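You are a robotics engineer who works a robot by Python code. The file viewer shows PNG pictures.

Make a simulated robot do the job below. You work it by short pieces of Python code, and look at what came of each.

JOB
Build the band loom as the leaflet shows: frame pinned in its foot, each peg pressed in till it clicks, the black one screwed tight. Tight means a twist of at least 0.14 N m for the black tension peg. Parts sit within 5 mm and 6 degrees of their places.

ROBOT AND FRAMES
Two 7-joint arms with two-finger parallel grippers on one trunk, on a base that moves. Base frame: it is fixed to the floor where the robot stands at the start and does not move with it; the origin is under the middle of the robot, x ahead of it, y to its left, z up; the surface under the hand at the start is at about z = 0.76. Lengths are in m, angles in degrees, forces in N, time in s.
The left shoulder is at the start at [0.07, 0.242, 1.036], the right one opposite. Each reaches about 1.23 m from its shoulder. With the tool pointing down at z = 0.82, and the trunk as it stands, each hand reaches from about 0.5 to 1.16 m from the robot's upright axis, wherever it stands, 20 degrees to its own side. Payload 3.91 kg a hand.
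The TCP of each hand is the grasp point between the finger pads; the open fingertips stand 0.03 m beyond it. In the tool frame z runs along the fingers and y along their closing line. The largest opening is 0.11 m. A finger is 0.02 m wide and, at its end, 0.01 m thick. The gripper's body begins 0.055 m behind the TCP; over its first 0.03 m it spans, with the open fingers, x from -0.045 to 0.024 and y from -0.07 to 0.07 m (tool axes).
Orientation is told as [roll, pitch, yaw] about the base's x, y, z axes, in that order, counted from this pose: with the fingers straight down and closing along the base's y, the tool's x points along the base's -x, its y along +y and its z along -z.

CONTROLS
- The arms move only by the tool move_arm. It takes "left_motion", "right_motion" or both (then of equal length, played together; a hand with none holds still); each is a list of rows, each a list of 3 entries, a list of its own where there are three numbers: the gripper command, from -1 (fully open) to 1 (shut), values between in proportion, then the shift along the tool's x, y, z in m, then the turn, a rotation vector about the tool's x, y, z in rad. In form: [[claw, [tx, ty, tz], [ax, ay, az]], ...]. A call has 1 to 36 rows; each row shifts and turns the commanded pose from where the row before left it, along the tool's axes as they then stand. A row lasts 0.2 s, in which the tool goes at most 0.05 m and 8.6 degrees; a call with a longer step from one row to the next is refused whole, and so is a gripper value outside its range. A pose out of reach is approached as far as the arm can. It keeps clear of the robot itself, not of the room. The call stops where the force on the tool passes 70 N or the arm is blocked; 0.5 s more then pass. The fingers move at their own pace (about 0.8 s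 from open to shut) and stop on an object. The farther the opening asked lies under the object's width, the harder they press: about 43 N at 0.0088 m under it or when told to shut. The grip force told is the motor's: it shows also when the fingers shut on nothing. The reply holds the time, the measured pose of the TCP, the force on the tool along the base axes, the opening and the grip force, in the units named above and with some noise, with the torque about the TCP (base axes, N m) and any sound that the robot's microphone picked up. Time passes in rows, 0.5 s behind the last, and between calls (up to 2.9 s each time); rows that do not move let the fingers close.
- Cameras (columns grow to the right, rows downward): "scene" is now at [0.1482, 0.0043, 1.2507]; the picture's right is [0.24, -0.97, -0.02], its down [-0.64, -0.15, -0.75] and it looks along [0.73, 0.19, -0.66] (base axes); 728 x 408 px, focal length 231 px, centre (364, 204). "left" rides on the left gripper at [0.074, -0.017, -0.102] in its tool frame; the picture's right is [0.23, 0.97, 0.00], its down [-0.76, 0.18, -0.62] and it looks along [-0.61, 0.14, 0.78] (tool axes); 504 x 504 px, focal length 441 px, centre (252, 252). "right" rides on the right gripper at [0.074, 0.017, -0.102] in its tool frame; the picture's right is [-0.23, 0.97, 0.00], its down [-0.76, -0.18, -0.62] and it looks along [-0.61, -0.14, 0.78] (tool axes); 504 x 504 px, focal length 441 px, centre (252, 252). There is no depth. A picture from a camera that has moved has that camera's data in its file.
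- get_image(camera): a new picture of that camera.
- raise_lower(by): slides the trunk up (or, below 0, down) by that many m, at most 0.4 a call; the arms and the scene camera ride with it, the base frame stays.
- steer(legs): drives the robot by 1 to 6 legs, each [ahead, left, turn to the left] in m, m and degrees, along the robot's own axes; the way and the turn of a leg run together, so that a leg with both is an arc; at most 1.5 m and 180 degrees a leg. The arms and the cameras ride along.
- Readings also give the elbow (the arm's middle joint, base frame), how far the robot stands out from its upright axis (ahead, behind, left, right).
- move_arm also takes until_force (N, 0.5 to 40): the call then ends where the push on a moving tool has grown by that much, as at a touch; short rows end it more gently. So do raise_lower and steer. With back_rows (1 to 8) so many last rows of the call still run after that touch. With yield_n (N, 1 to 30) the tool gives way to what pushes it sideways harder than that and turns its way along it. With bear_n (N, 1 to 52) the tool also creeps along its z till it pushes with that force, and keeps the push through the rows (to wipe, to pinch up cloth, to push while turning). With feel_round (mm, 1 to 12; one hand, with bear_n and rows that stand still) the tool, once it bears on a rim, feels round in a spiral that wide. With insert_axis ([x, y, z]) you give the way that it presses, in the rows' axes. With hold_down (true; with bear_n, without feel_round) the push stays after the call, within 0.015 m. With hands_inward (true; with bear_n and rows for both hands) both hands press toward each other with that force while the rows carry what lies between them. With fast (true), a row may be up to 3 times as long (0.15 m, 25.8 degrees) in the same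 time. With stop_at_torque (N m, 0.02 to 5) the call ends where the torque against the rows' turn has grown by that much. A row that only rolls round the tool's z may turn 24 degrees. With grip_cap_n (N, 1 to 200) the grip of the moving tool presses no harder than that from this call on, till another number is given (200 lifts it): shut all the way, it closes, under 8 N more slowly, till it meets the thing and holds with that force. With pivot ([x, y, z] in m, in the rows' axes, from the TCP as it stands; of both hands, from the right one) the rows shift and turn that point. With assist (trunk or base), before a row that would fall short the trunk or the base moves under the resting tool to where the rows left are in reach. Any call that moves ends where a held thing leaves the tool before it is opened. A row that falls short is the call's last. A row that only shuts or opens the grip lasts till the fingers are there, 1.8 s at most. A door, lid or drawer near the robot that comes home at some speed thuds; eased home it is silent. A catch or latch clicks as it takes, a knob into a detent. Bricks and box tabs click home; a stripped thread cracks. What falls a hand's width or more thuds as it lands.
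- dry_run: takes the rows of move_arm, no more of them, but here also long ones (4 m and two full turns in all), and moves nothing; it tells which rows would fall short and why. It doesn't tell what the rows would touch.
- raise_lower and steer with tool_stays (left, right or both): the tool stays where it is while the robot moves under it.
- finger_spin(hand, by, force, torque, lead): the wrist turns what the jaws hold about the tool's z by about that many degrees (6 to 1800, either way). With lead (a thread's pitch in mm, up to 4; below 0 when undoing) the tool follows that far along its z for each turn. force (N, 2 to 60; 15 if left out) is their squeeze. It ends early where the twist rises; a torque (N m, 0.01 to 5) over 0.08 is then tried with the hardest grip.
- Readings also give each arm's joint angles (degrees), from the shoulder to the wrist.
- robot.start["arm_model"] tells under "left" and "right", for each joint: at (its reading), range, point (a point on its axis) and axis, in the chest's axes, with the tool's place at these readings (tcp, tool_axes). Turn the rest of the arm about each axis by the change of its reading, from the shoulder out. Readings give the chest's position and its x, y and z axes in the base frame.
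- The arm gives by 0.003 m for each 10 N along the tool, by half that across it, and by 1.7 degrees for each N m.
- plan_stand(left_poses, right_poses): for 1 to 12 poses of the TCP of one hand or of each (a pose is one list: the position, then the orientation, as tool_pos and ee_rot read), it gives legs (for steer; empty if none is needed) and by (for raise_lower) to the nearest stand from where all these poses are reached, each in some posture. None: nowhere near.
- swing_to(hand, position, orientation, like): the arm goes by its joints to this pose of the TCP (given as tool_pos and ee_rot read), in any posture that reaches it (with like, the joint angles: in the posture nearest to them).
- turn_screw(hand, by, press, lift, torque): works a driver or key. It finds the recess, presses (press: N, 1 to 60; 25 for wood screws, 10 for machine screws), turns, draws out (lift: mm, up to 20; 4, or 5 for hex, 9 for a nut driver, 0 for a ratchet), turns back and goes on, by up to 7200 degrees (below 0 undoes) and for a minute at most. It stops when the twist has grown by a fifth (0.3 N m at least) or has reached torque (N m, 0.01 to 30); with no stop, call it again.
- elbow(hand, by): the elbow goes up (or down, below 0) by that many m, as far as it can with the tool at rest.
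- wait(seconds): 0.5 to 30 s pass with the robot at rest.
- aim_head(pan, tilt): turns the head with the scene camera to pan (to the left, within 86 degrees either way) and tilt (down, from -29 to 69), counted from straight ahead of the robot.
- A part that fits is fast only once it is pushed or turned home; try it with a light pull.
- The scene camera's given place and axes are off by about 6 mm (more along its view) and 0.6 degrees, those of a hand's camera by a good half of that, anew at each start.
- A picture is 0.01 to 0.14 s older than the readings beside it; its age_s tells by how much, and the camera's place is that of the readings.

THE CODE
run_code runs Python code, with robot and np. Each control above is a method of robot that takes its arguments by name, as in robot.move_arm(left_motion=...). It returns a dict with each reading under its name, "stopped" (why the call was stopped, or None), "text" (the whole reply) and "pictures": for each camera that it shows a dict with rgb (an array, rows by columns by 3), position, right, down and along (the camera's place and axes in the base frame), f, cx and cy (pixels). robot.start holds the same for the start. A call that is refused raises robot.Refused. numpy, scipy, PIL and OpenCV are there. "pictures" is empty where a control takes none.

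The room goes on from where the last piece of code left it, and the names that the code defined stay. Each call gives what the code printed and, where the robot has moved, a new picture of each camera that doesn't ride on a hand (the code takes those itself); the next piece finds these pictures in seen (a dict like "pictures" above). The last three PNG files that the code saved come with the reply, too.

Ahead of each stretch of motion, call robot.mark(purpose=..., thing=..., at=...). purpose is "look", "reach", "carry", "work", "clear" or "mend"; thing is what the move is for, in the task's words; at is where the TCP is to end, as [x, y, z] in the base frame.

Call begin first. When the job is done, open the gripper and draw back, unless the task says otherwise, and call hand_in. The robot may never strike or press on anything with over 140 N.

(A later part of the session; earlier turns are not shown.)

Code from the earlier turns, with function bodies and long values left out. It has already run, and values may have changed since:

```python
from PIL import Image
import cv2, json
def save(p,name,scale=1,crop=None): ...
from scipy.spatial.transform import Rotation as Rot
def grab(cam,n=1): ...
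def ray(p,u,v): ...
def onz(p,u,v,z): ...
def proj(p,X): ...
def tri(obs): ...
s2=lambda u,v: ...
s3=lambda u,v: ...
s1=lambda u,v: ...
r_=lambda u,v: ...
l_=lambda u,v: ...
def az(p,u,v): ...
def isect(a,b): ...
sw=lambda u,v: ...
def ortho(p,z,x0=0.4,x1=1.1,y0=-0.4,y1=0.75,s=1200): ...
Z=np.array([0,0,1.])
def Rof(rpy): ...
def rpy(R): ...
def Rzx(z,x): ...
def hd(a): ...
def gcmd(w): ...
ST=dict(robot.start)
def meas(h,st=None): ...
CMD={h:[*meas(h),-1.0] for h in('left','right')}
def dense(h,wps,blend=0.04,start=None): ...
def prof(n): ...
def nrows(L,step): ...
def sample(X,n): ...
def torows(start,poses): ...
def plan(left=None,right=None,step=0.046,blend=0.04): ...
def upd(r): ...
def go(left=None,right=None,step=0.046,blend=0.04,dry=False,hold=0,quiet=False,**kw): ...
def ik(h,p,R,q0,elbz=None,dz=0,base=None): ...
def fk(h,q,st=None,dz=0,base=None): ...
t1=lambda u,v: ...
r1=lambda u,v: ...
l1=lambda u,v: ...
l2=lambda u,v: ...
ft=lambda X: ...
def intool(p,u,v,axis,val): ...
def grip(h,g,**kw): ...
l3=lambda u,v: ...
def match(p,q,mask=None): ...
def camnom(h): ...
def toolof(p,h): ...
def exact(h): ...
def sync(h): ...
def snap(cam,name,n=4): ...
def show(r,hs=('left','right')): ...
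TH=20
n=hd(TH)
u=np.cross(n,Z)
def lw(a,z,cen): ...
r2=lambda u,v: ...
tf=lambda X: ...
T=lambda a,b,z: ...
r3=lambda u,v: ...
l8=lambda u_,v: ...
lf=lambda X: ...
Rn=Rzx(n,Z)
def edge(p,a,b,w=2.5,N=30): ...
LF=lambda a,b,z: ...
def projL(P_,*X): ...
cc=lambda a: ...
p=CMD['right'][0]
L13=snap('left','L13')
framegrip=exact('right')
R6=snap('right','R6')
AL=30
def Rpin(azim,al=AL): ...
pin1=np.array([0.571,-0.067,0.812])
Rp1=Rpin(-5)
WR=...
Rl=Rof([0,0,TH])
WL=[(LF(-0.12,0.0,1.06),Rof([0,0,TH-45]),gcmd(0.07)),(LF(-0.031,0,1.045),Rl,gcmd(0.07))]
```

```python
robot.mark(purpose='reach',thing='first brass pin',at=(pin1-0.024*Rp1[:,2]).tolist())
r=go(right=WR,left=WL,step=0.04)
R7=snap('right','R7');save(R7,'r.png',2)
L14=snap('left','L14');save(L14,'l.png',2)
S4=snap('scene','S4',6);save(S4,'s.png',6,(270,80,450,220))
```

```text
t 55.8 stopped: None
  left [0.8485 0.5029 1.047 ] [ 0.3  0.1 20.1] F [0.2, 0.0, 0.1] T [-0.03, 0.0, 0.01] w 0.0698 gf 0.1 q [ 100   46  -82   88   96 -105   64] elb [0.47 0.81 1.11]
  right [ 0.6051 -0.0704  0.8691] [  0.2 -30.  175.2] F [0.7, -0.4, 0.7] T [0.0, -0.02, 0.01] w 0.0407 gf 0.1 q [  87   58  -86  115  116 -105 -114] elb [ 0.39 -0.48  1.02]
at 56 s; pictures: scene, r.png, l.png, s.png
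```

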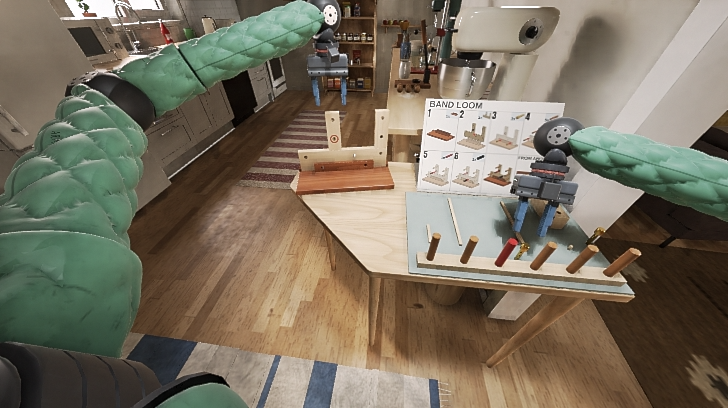

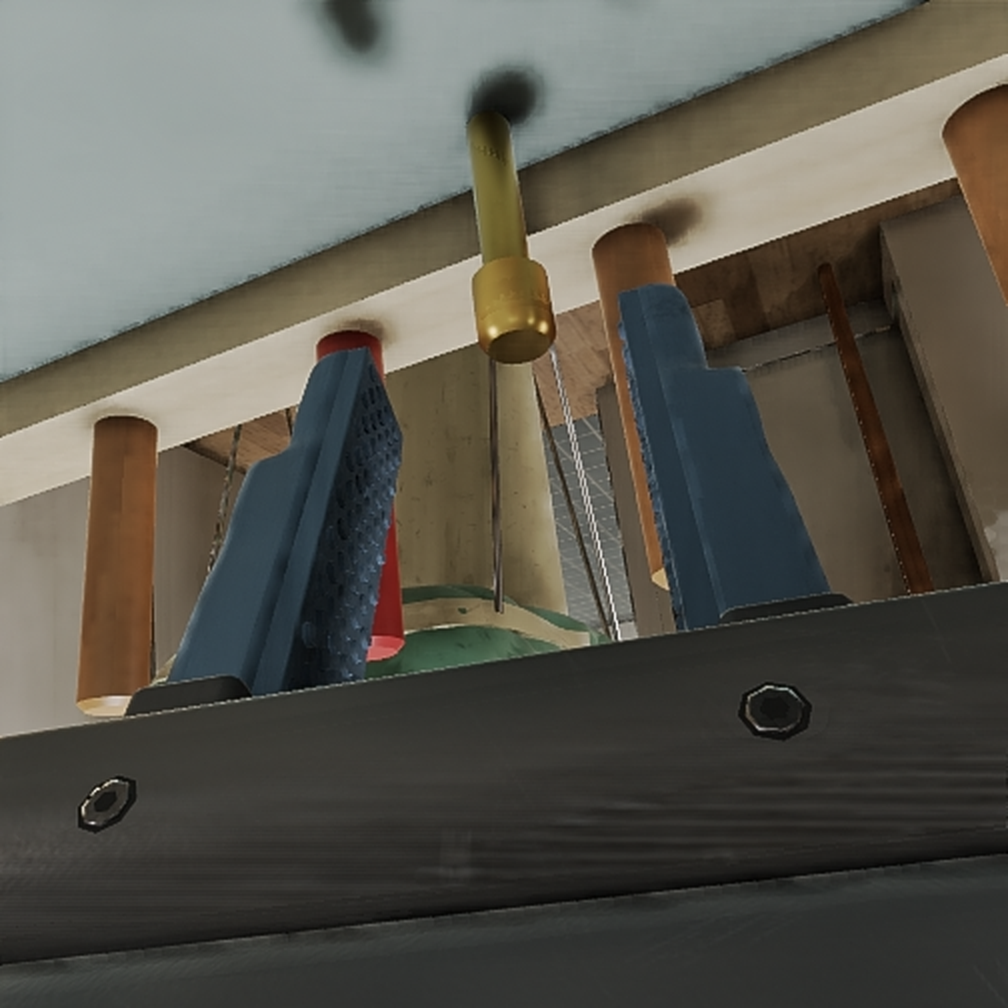

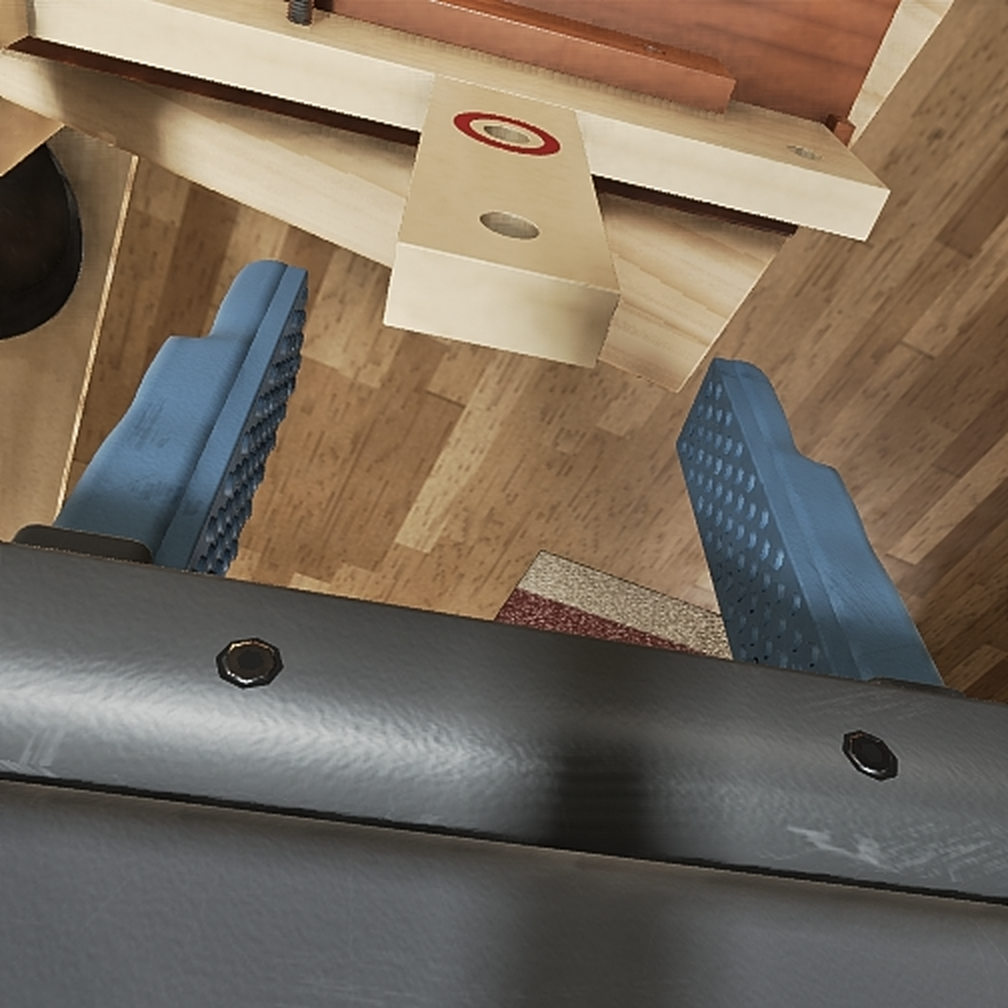

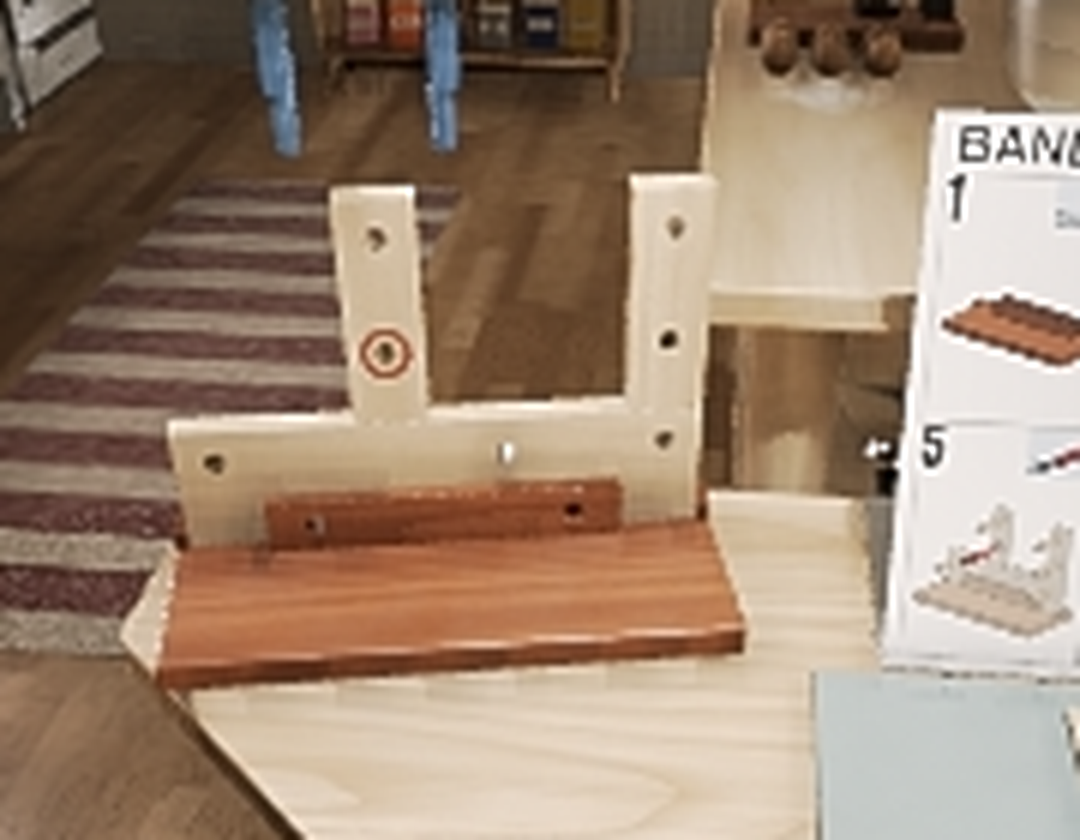

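```python
r7=lambda a,b:(R7,a/2,b/2);l14=lambda a,b:(L14,a/2,b/2)
def onplane(p,a,b,p0,nn):
    o,d=ray(p,a,b);return o+d*((p0-o)@nn)/(d@nn)
for z in(0.761,0.763,0.765):
    b=onz(*r7(489,112),z);c_=b-0.0048*hd(-12)
    f=lambda a,b_:onplane(*r7(a,b_),c_,hd(-12))
    print(z,c_,'top',f(519,346),'headdia',np.linalg.norm(f(475,315)-f(552,300)),'shaft',np.linalg.norm(f(474,195)-f(519,188)),'head under',onplane(*r7(508,257),c_+0.008*hd(-12),hd(-12)))
print(tri([r7(519,346),t1(980,622),s2(797,550)]))
for z in(0.985,0.99):print([lf(onz(*l14(*p),z)) for p in[(398,240),(620,292),(594,367),(385,324)]])
fp=LF(0,-0.009,0)
for nm,p in dict(B=(509,225),R=(507,133),A=(803,152),TL=(890,191)).items():print(nm,lf(onplane(*l14(*p),fp,n)))
print(lf(onz(*l14(890,191),0.859)),lf(onz(*l14(866,241),0.859)),lf(onz(*l14(735,80),0.811)))
# rack pegs: near foot edge on rack top
for nm,p in dict(p2=(125,415),red=(348,331),p4=(628,223)).items():print(nm,[tf(onz(*r7(*p),z)) for z in(0.783,0.787)])
for nm,p in dict(p1=(354,586),p2=(546,552),red=(752,516)).items():print(nm,[tf(onz(*r2(*p),z)) for z in(0.783,0.787)])
```

```text
0.761 [ 0.5613 -0.0676  0.761 ] top [ 0.5614 -0.0669  0.821 ] headdia 0.01677116500216632 shaft 0.010339252636497055 head under [ 0.5692 -0.0688  0.8043]
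0.763 [ 0.5632 -0.0679  0.763 ] top [ 0.5633 -0.0673  0.8222] headdia 0.016567074122038526 shaft 0.010213432684801767 head under [ 0.5711 -0.0691  0.8058]
0.765 [ 0.5651 -0.0683  0.765 ] top [ 0.5652 -0.0676  0.8234] headdia 0.016362983241910736 shaft 0.010087612733106476 head under [ 0.573  -0.0695  0.8073]
(array([ 0.5683, -0.0645,  0.8233]), [array([-9.5, -2.1]), array([2.3, 0.2]), array([-0.3,  0.2])])
[array([-0.0084, -0.0073,  0.985 ]), array([-0.0532, -0.0067,  0.985 ]), array([-0.053 ,  0.0108,  0.985 ]), array([-0.0086,  0.0108,  0.985 ])]
[array([-0.0085, -0.0094,  0.99  ]), array([-0.0519, -0.0088,  0.99  ]), array([-0.0518,  0.0082,  0.99  ]), array([-0.0087,  0.0082,  0.99  ])]
B [-0.03   -0.009   0.9689]
R [-0.0302 -0.009   0.9033]
A [-0.1336 -0.009   0.8418]
TL [-0.1572 -0.009   0.8646]
[-0.1601 -0.0077  0.859 ] [-0.1604  0.0096  0.859 ] [-0.1115 -0.0198  0.811 ]
p2 [array([ 0.5226, -0.0027,  0.783 ]), array([ 0.5278, -0.0081,  0.787 ])]
red [array([ 0.5237, -0.0821,  0.783 ]), array([ 0.5288, -0.0852,  0.787 ])]
p4 [array([ 0.5257, -0.1618,  0.783 ]), array([ 0.5308, -0.1626,  0.787 ])]
p1 [array([0.5263, 0.0774, 0.783 ]), array([0.5298, 0.0757, 0.787 ])]
p2 [array([ 0.5268, -0.0015,  0.783 ]), array([ 0.5303, -0.0021,  0.787 ])]
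red [array([ 0.527 , -0.0808,  0.783 ]), array([ 0.5305, -0.0801,  0.787 ])]
at 56 s; pictures: none, as the robot has not moved
```

```python
sync('left');sync('right')
pin1=np.array([0.5652,-0.068,0.815]);Rp1=Rpin(6);HO=np.array([0.003,0,0.0255])
r=go(right=[(pin1-Rp1@(HO+[0,0,0.006]),Rp1,gcmd(0.033))],left=[(LF(-0.0307,0.0015,0.978),Rl,gcmd(0.064))],step=0.016)
R8=snap('right','R8');save(R8,'r.png',2)
L15=snap('left','L15');save(L15,'l.png',1.5)
```

```text
t 57.6 stopped: None
  left [0.8528 0.5047 0.9779] [-0.1 -0.1 20. ] F [-0.5, 0.0, -0.4] T [0.02, 0.02, 0.02] w 0.0633 gf 0.2 q [  96   47  -84   90   94 -100   64] elb [0.46 0.81 1.08]
  right [ 0.578  -0.0677  0.8441] [   0.2  -30.3 -174.3] F [0.5, -0.9, 0.7] T [0.0, 0.06, 0.0] w 0.0347 gf 0.0 q [  85   57  -86  119  112 -107 -120] elb [ 0.39 -0.48  1.01]
at 58 s; pictures: scene, r.png, l.png
```

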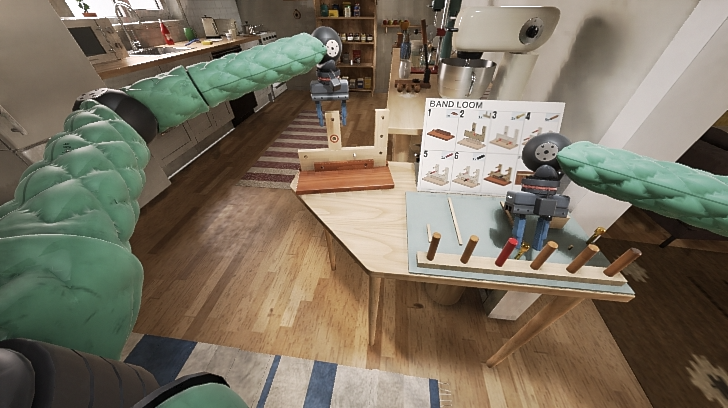

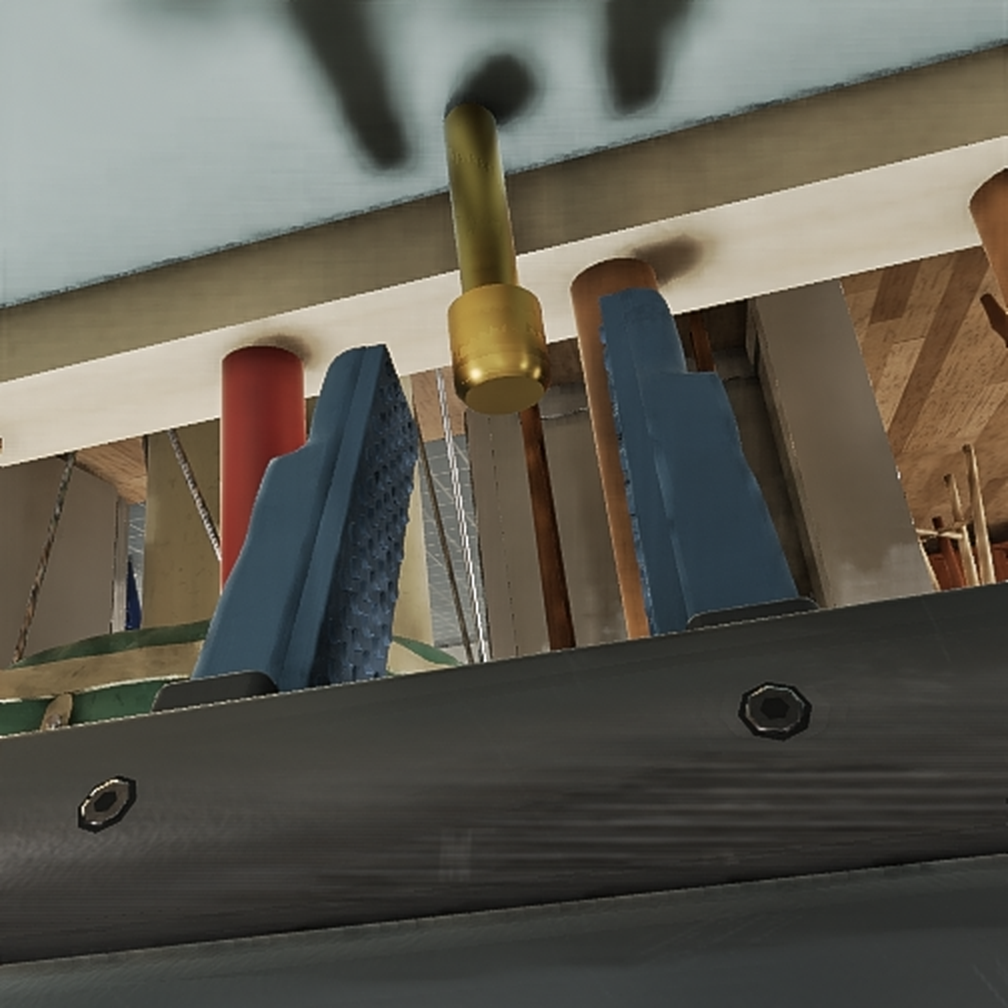

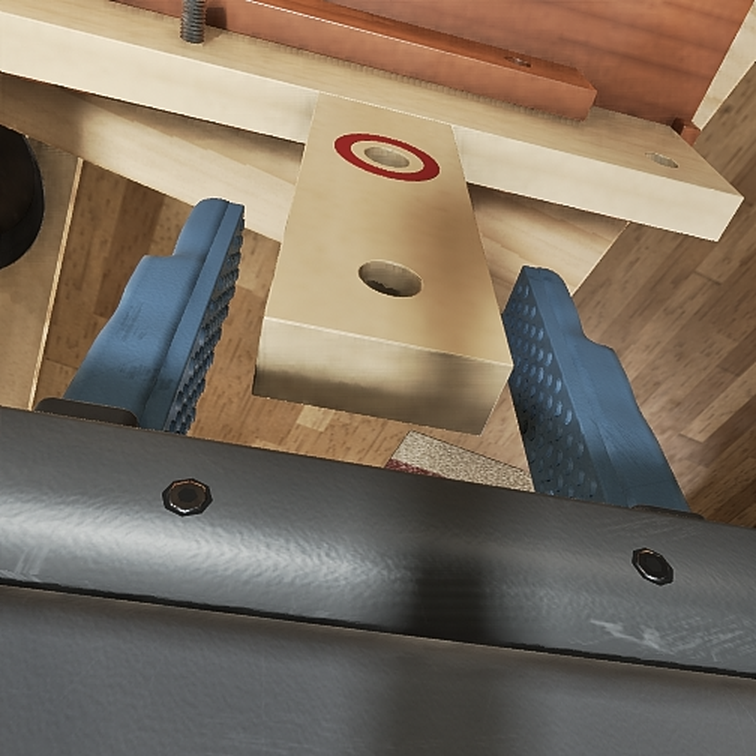

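```python
r8=lambda a,b:(R8,a/2,b/2);l15=lambda a,b:(L15,a/1.5,b/1.5)
print('top',tri([r7(519,346),r8(504,394)]),'under',tri([r7(508,257),r8(491,284)]),'bot',tri([r7(489,112),r8(470,104)]))
def circ(c,ax,rad,N=48):
    ax=np.array(ax,float);a=np.cross(ax,[0.3,0.5,0.8]);a/=np.linalg.norm(a);b=np.cross(ax,a);t=np.linspace(0,2*np.pi,N)
    return c+rad*(np.outer(np.cos(t),a)+np.outer(np.sin(t),b))
def overlay(p,curves,crop,scale,name=None,col=(0,255,0)):
    im=np.array(Image.fromarray(p['rgb'].astype(np.uint8)).crop(crop).resize((int((crop[2]-crop[0])*scale),int((crop[3]-crop[1])*scale)),Image.LANCZOS))
    for c in curves:
        uv=(proj(p,c)-crop[:2])*scale;cv2.polylines(im,[np.round(uv*16).astype(np.int32)],False,col,1,cv2.LINE_AA,4)
    if name:save(im,name)
    return im
def pinc(b,ax):return [circ(b,ax,.005),circ(b+ax*.042,ax,.008),circ(b+ax*.058,ax,.008),circ(b+ax*.06,ax,.0063)]
b=np.array([0.5645,-0.068,0.7635])
save(np.hstack([overlay(p,pinc(b,Z),(200,35,300,225),6) for p in(R7,R8)]),'r.png')
for z in(0.985,0.99):print([lf(onz(*l15(*p),z)) for p in[(263,317),(513,366),(482,434),(253,395)]])
print(lf(L15['tp']))
```

```text
top (array([ 0.5729, -0.0691,  0.8283]), [array([ 0. , -0.1]), array([-0. ,  0.1])]) under (array([ 0.573 , -0.0694,  0.8075]), [array([-0. ,  0.5]), array([ 0.1, -0.5])]) bot (array([ 0.5734, -0.07  ,  0.7689]), [array([0.1, 0.2]), array([-0. , -0.2])])
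[array([-0.0082, -0.0062,  0.985 ]), array([-0.0533, -0.006 ,  0.985 ]), array([-0.0533,  0.0113,  0.985 ]), array([-0.0085,  0.0115,  0.985 ])]
[array([-0.0085, -0.0097,  0.99  ]), array([-0.0512, -0.0094,  0.99  ]), array([-0.0512,  0.0069,  0.99  ]), array([-0.0087,  0.0071,  0.99  ])]
[-0.0304  0.0026  0.9779]
at 58 s; pictures: r.png
```

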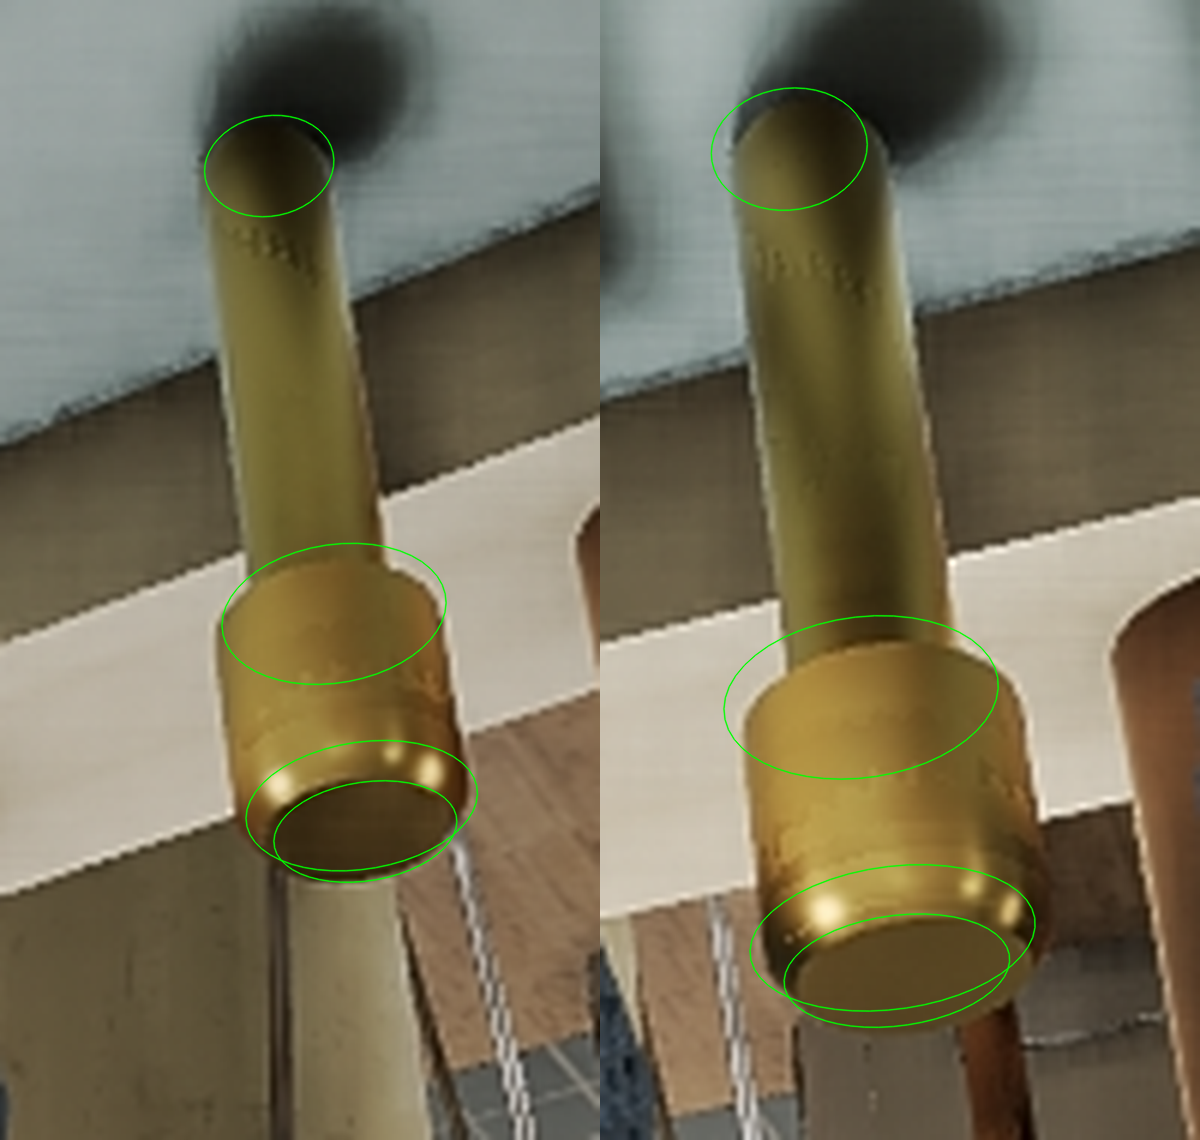

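```python
sync('right');sync('left')
pin1=np.array([0.567,-0.0697,0.8162])
r=go(right=[(pin1-Rp1@HO,Rp1,gcmd(0.028))],step=0.004)
if np.linalg.norm(r['right_force'])<3:
    r=robot.move_arm(left_motion=[[1,[0,0,0],[0,0,0]]],right_motion=[[1,[0,0,0],[0,0,0]]]);upd(r);CMD['left'][2]=CMD['right'][2]=1.0;show(r)
R9=snap('right','R9');save(R9,'r.png',2)
```

```text
t 58.3 stopped: None
  right [ 0.5774 -0.0658  0.8399] [   0.1  -29.9 -174.2] F [0.3, -0.3, -0.6] T [-0.01, -0.02, -0.01] w 0.0277 gf 0.1 q [  84   58  -86  119  112 -107 -121] elb [ 0.39 -0.48  1.  ]
t 59.4 stopped: None
  left [0.8528 0.5043 0.9781] [-0.1  0.  20. ] F [0.9, -2.4, 2.0] T [0.03, -0.02, 0.05] w 0.0447 gf 42.9 q [  96   47  -84   90   94 -100   64] elb [0.46 0.81 1.08]
  right [ 0.5772 -0.0675  0.8395] [   0.   -30.  -174.3] F [-0.6, 1.7, 2.5] T [0.03, 0.01, -0.04] w 0.0143 gf 43.5 q [  84   58  -86  119  112 -107 -121] elb [ 0.39 -0.48  1.  ]
   left_mean force : [0.32, -1.29, 1.2]
   right_mean force : [0.17, 0.6, 1.01]
at 59 s; pictures: scene, r.png
```

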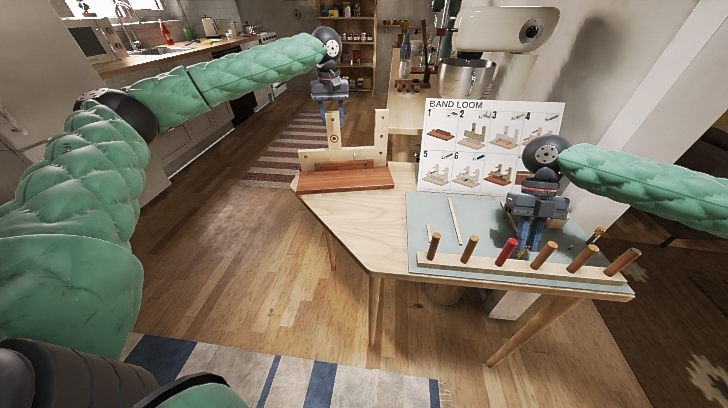

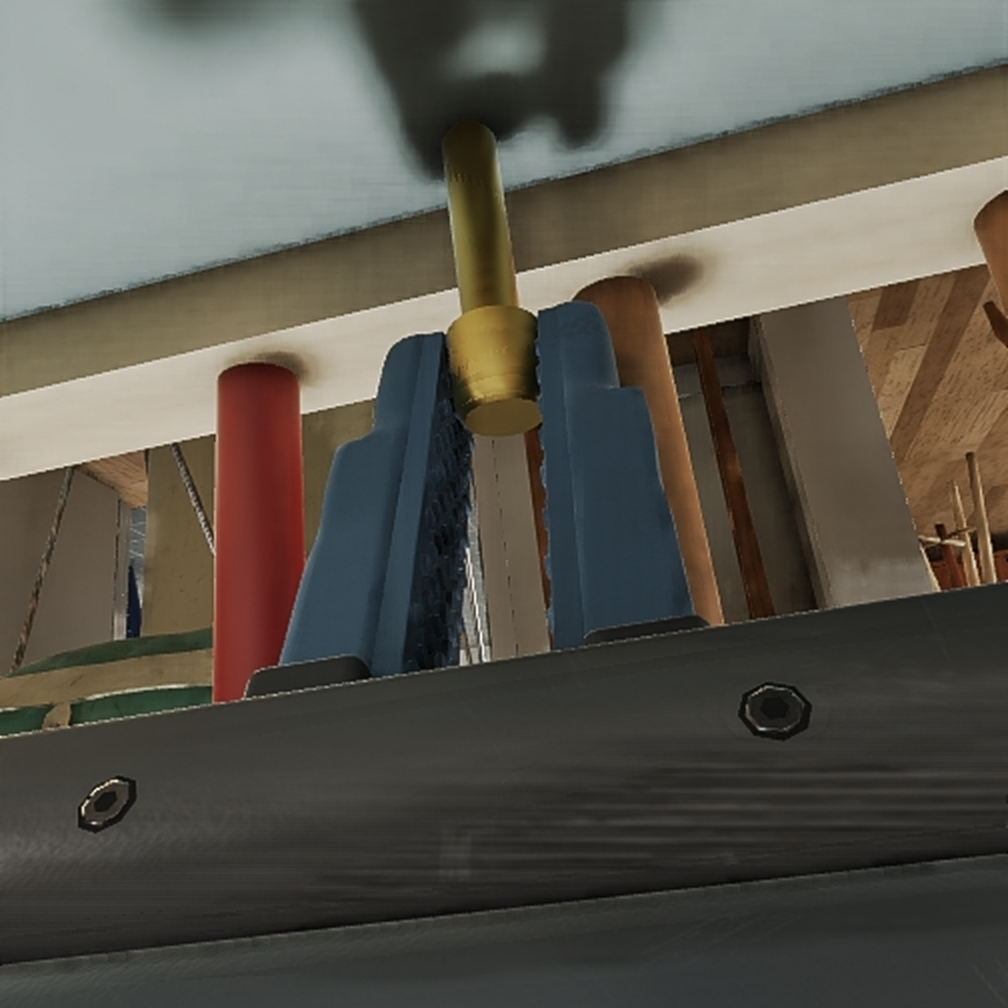

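```python
ca,sa=np.cos(np.radians(AL)),np.sin(np.radians(AL))
Ri=Rzx(n*ca-Z*sa,Z);AXP=np.array([sa,0,ca]);TIP=HO+0.05*AXP
h1=LF(-0.081,-0.020,0.799)
p0=CMD['right'][0]
pre=h1-0.022*n+Z*0.008-Ri@TIP
WR=[(p0+Z*0.09+0.01*hd(6),Rp1),([0.64,0.25,0.95],Rzx(hd(12)*0.5-Z,hd(12))),(pre-0.03*n+Z*0.04,Ri),(pre,Ri)]
P=go(right=WR,dry=True,step=0.04)
robot.mark(purpose='carry',thing='first brass pin',at=(h1-Ri@TIP).tolist())
r=go(right=WR,step=0.04)
R10=snap('right','R10');save(R10,'r.png',2)
L16=snap('left','L16');save(L16,'l.png',4,(200,0,504,200))
```

```text
21 rows; every row is in reach
t 64.7 stopped: None
  right [0.7242 0.5134 0.8196] [  -0.3   60.  -160.2] F [0.0, 0.3, -0.6] T [-0.03, 0.01, 0.04] w 0.0143 gf 43.0 q [  90    3 -103  103   25  -76  -83] elb [ 0.61 -0.03  1.03]
at 65 s; pictures: scene, r.png, l.png
```

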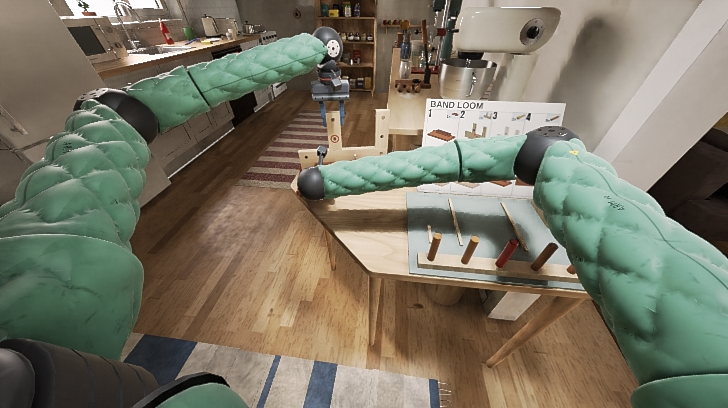

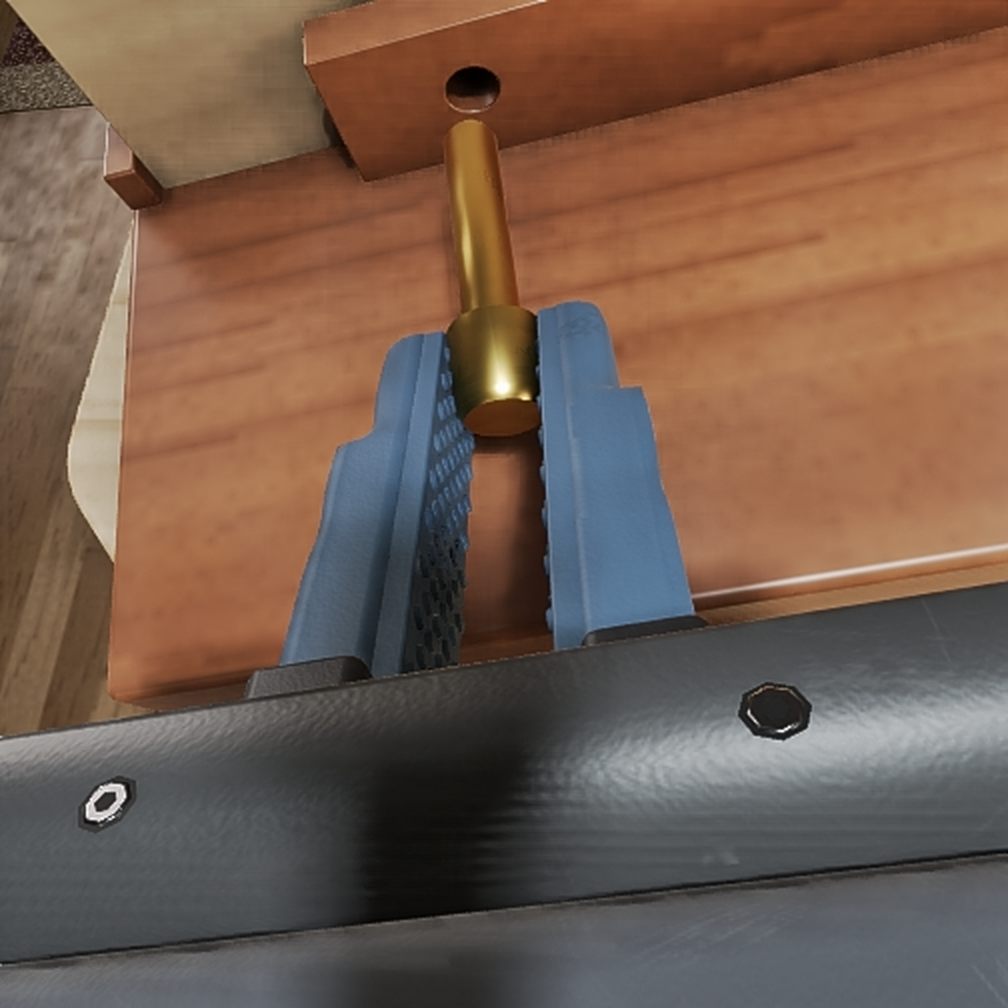

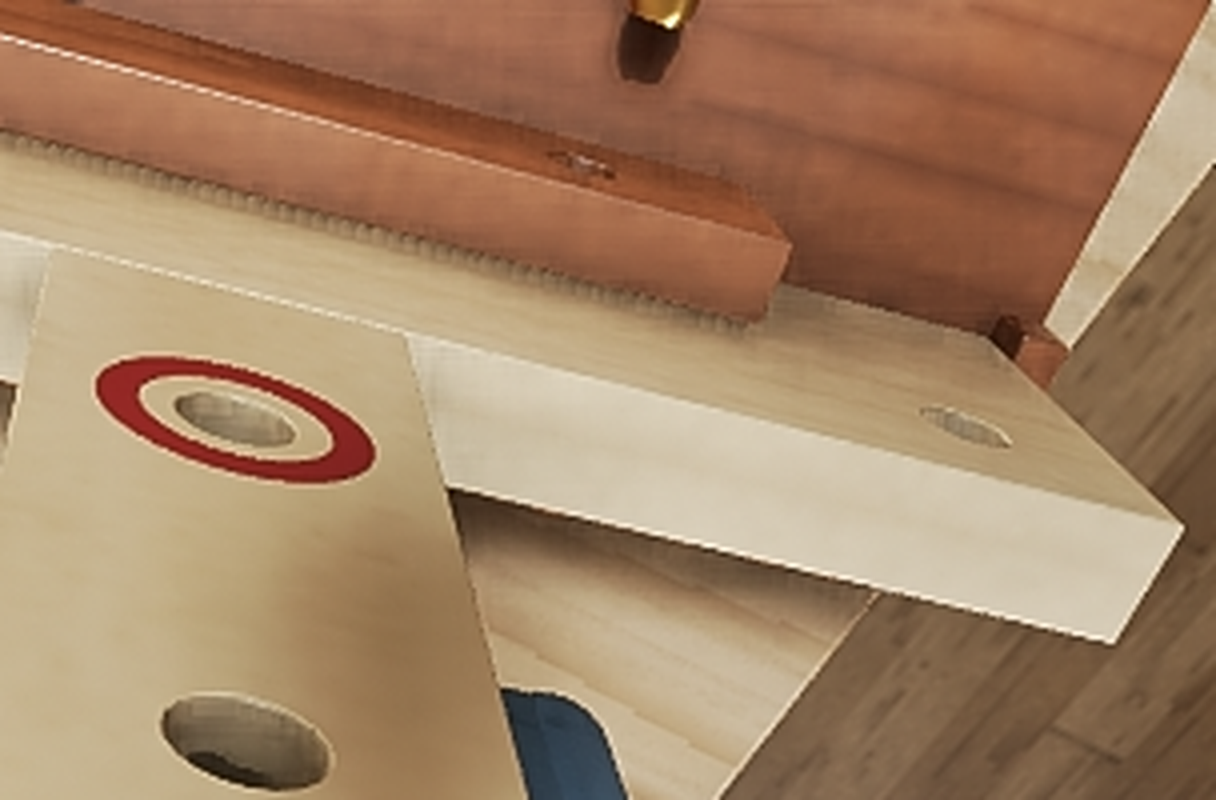

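```python
r10=lambda a,b:(R10,a/2,b/2);l16=lambda a,b:(L16,200+a/4,b/4)
H,e=tri([r10(473,89),l16(581,165)]);print('hole',lf(H),e)
Tt,e=tri([r10(470,120),l16(661,28)]);print('tiptop',lf(Tt),e)
for nm,o in dict(ctop=[r10(307,66),l16(792,246)],cbot=[r10(364,181),l16(742,187)],stop=[r10(105,179),l16(1042,324)]).items():
    X,e=tri(o);print(nm,lf(X),e)
print('model tip',lf(R10['tp']+R10['tR']@TIP))
print('hole on plane',lf(onplane(*r10(473,89),h1,n)),'dia',np.linalg.norm(onplane(*r10(445,92),H,n)-onplane(*r10(501,86),H,n)))
ax=R10['tR']@AXP
im=overlay(R10,pinc(R10['tp']+R10['tR']@TIP,-ax)+[circ(H,n,0.0058)],(190,20,300,225),6,'r.png')
```

```text
hole [-0.0805 -0.0214  0.8004] [array([3.4, 0.2]), array([2.2, 1. ])]
tiptop [-0.0809 -0.0424  0.8134] [array([1.7, 0.1]), array([1.1, 0.5])]
ctop [-0.1101 -0.0211  0.8151] [array([3.5, 0.1]), array([2.3, 0.7])]
cbot [-0.1103 -0.0212  0.7829] [array([2.7, 0.1]), array([1.9, 0.6])]
stop [-0.1629 -0.0163  0.7962] [array([ 9.2, -0.8]), array([6.6, 0.7])]
model tip [-0.0825 -0.0417  0.8094]
hole on plane [-0.082  -0.02    0.7995] dia 0.011426131700457209
at 65 s; pictures: r.png
```

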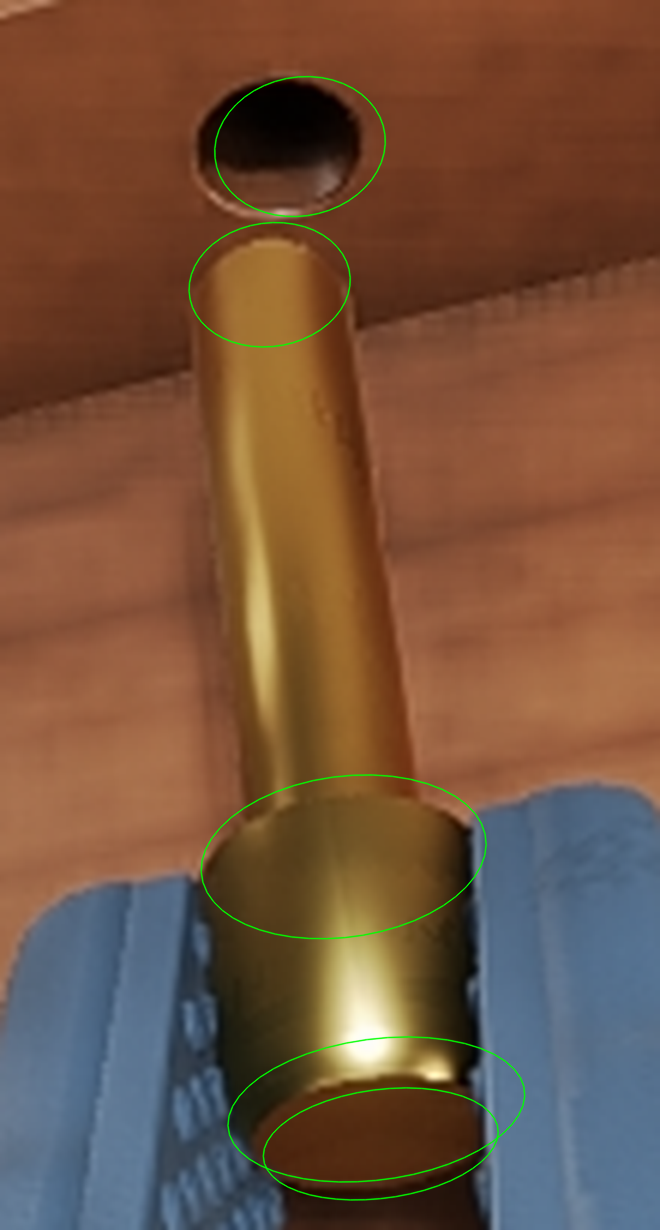

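```python
D=lambda a,b,z:a*u+b*n+z*Z
print(lf(CMD['right'][0]),lf(R10['tp']))
r=go(right=[(CMD['right'][0]+D(0.0006,0.018,-0.009),Ri)],step=0.007)
R11=snap('right','R11');L17=snap('left','L17');print(lf(R11['tp']))
def pair(a,ca_,b,cb_,name,s=8):
    save(np.hstack([overlay(a,[],ca_,s),overlay(b,[],cb_,s)]),name)
pair(R11,(195,30,285,120),L17,(305,0,395,90),'r.png')
```

```text
[-0.081  -0.1156  0.8172] [-0.0825 -0.1153  0.8196]
t 66.0 stopped: None
  right [0.7406 0.5173 0.8089] [  -0.1   60.  -160.2] F [-0.7, -0.1, -0.4] T [0.02, 0.02, 0.0] w 0.0143 gf 42.8 q [  90    2 -103  100   24  -74  -84] elb [ 0.61 -0.02  1.02]
[-0.0805 -0.0985  0.8089]
at 66 s; pictures: scene, r.png
```

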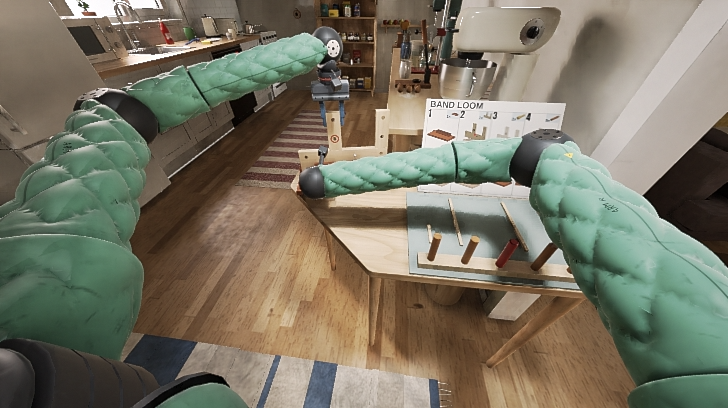

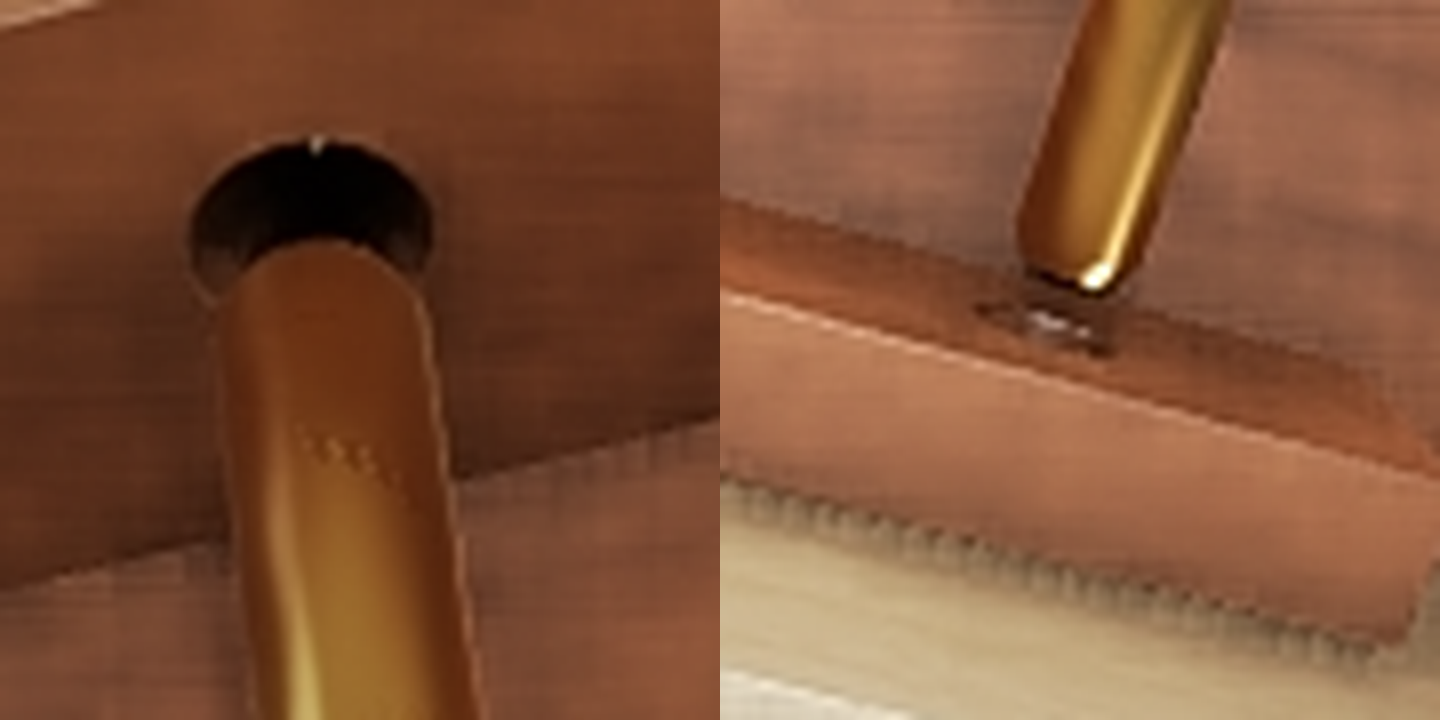

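```python
ra=lambda P_,a,b:(P_,195+a/8,30+b/8);la=lambda P_,a,b:(P_,305+(a-720)/8,b/8)
H,e=tri([ra(R11,311,240),la(L17,1045,328)]);print(lf(H),e)
Tt,e=tri([ra(R11,312,238),la(L17,1072,283)]);print(lf(Tt),e)
d=lf(H)-lf(Tt)+[0,0,0.004];print(d)
if abs(d[2])<0.003:
    robot.mark(purpose='work',thing='first brass pin',at=(CMD['right'][0]+0.046*n).tolist())
    p=CMD['right'][0]+D(d[0],0.002,d[2])
    r=go(right=[(p,Ri),(p+0.046*n,Ri)],step=0.004,blend=0.001,until_force=6)
    print(lf(exact('right')[0]),r['left_force'])
    R12=snap('right','R12');L18=snap('left','L18');pair(R12,(165,30,345,240),L18,(280,0,460,210),'r.png',4)
```

```text
[-0.08   -0.0216  0.7991] [array([0.9, 0.1]), array([0.6, 0.2])]
[-0.0796 -0.0256  0.8032] [array([0.3, 0.1]), array([0.3, 0.1])]
[-0.0004  0.0041 -0.0001]
t 69.5 stopped: stopped in row 14 (right hand): the force on the tool changed by as much as was asked; the commanded pose now lies on the row's line, as far along as the tool got
  right [0.7851 0.5364 0.8092] [  -0.2   59.9 -160.4] F [-1.1, -0.2, -1.6] T [0.0, 0.06, 0.03] w 0.0143 gf 42.6 q [  89    1 -103   94   25  -69  -86] elb [ 0.61 -0.01  1.02]
[-0.0833 -0.0502  0.8092] [1.1, -1.9, 0.2]
at 70 s; pictures: scene, r.png
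```

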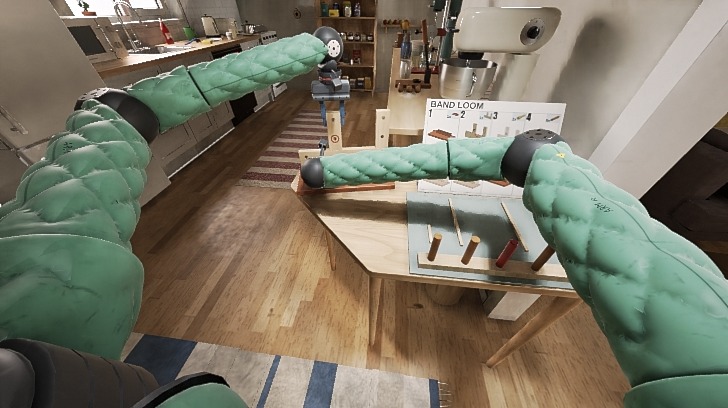

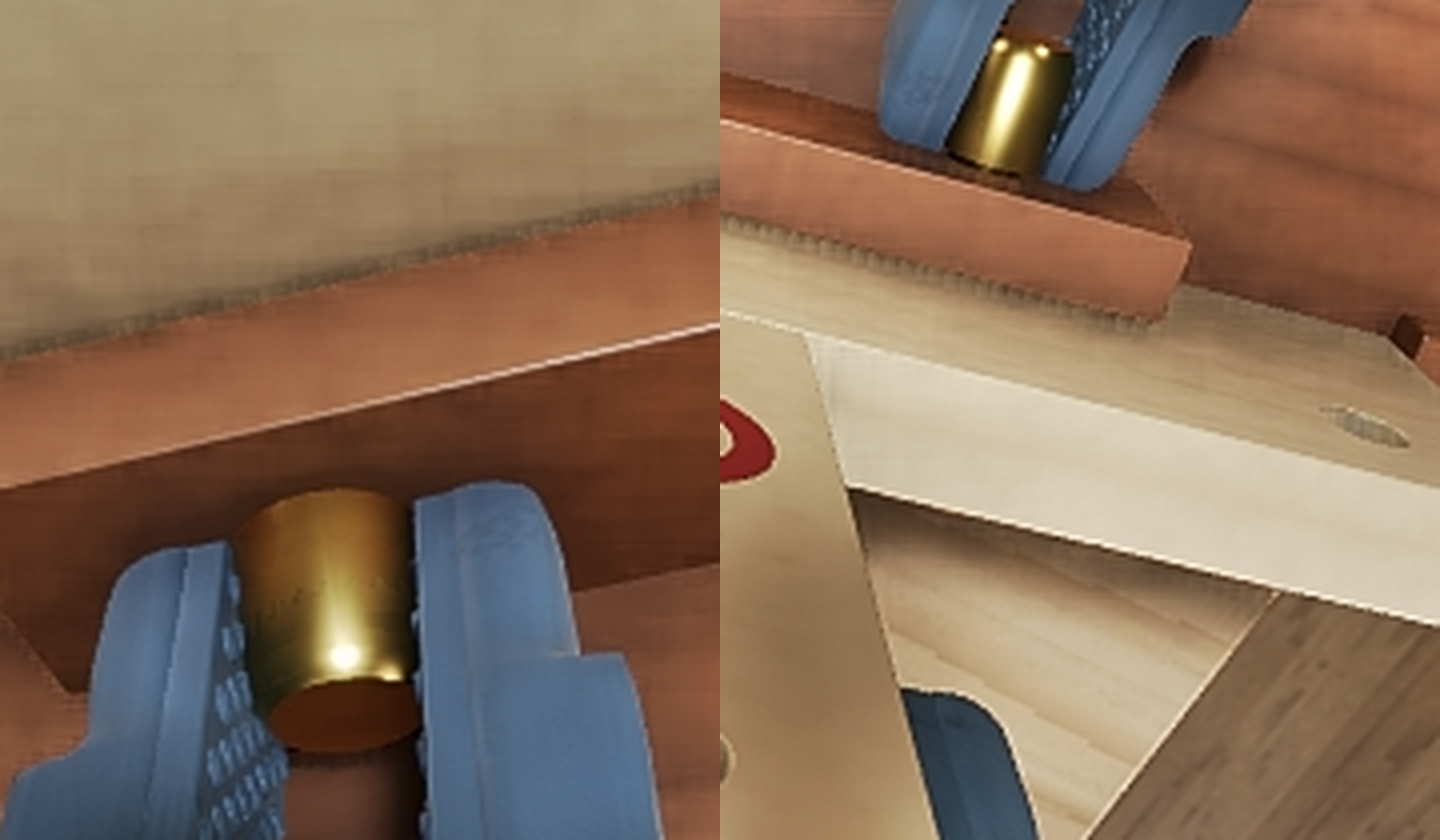

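```python
Z3=[0,0,0]
robot.mark(purpose='work',thing='first brass pin',at=CMD['right'][0].tolist())
r=robot.move_arm(left_motion=[[1,Z3,Z3]]*3,bear_n=25,hold_down=True);upd(r);show(r)
r=go(right=[(CMD['right'][0]+0.007*n,None)],step=0.002,until_force=14)
print(lf(exact('right')[0]),r['left_force']);print(r['text'][-500:])
R12=snap('right','R12');L18=snap('left','L18');pair(R12,(165,30,345,240),L18,(280,0,460,210),'r.png',4)
```

```text
t 70.3 stopped: None
  left [0.8523 0.5028 0.978 ] [-0.1 -0.1 20.1] F [1.7, -2.1, 22.9] T [-0.02, 0.09, 0.03] w 0.0447 gf 43.2 q [  96   47  -84   90   94 -100   64] elb [0.46 0.82 1.08]
  right [0.7854 0.535  0.8094] [  -0.2   59.9 -160.2] F [1.1, 0.8, -5.4] T [-0.05, 0.16, 0.01] w 0.0143 gf 43.1 q [  89    1 -103   94   26  -69  -87] elb [ 0.61 -0.01  1.02]
   left_mean force : [1.36, -2.15, 14.74]
   left_still pressing with : 25
   right_mean force : [0.36, 0.55, -4.05]
t 71.9 stopped: stopped in row 5 (right hand): the force on the tool changed by as much as was asked; the commanded pose now lies on the row's line, as far along as the tool got
  right [0.7849 0.5342 0.8091] [   0.1   60.  -160.1] F [-0.5, 0.1, -2.1] T [-0.04, 0.02, 0.01] w 0.0143 gf 43.1 q [  89    1 -103   94   25  -69  -87] elb [ 0.61 -0.01  1.02]
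   left_still pressing with : 25
[-0.0812 -0.0511  0.8091] [0.3, -2.1, 26.5]
of: [190.0, -120.0]
trunk travel left (down, up): [-0.48, 0.46]
robot x, y, heading: [0.0034, 0.2016, -0.0]
stands out: [0.915, 0.27, 0.702, 0.314]
chest position: [0.0072, 0.2036, 1.0396]
chest axes: [[1.0, 0.0009, -0.0077], [-0.001, 1.0, -0.0022], [0.0077, 0.0022, 1.0]]
head pan, tilt: [13.7, 40.9]
stops so far: 1, the hardest at 99 N
stopped in row 5 (right hand): the force on the tool changed by as much as was asked; the commanded pose now lies on the row's line, as far along as the tool got
at 72 s; pictures: scene, r.png
```

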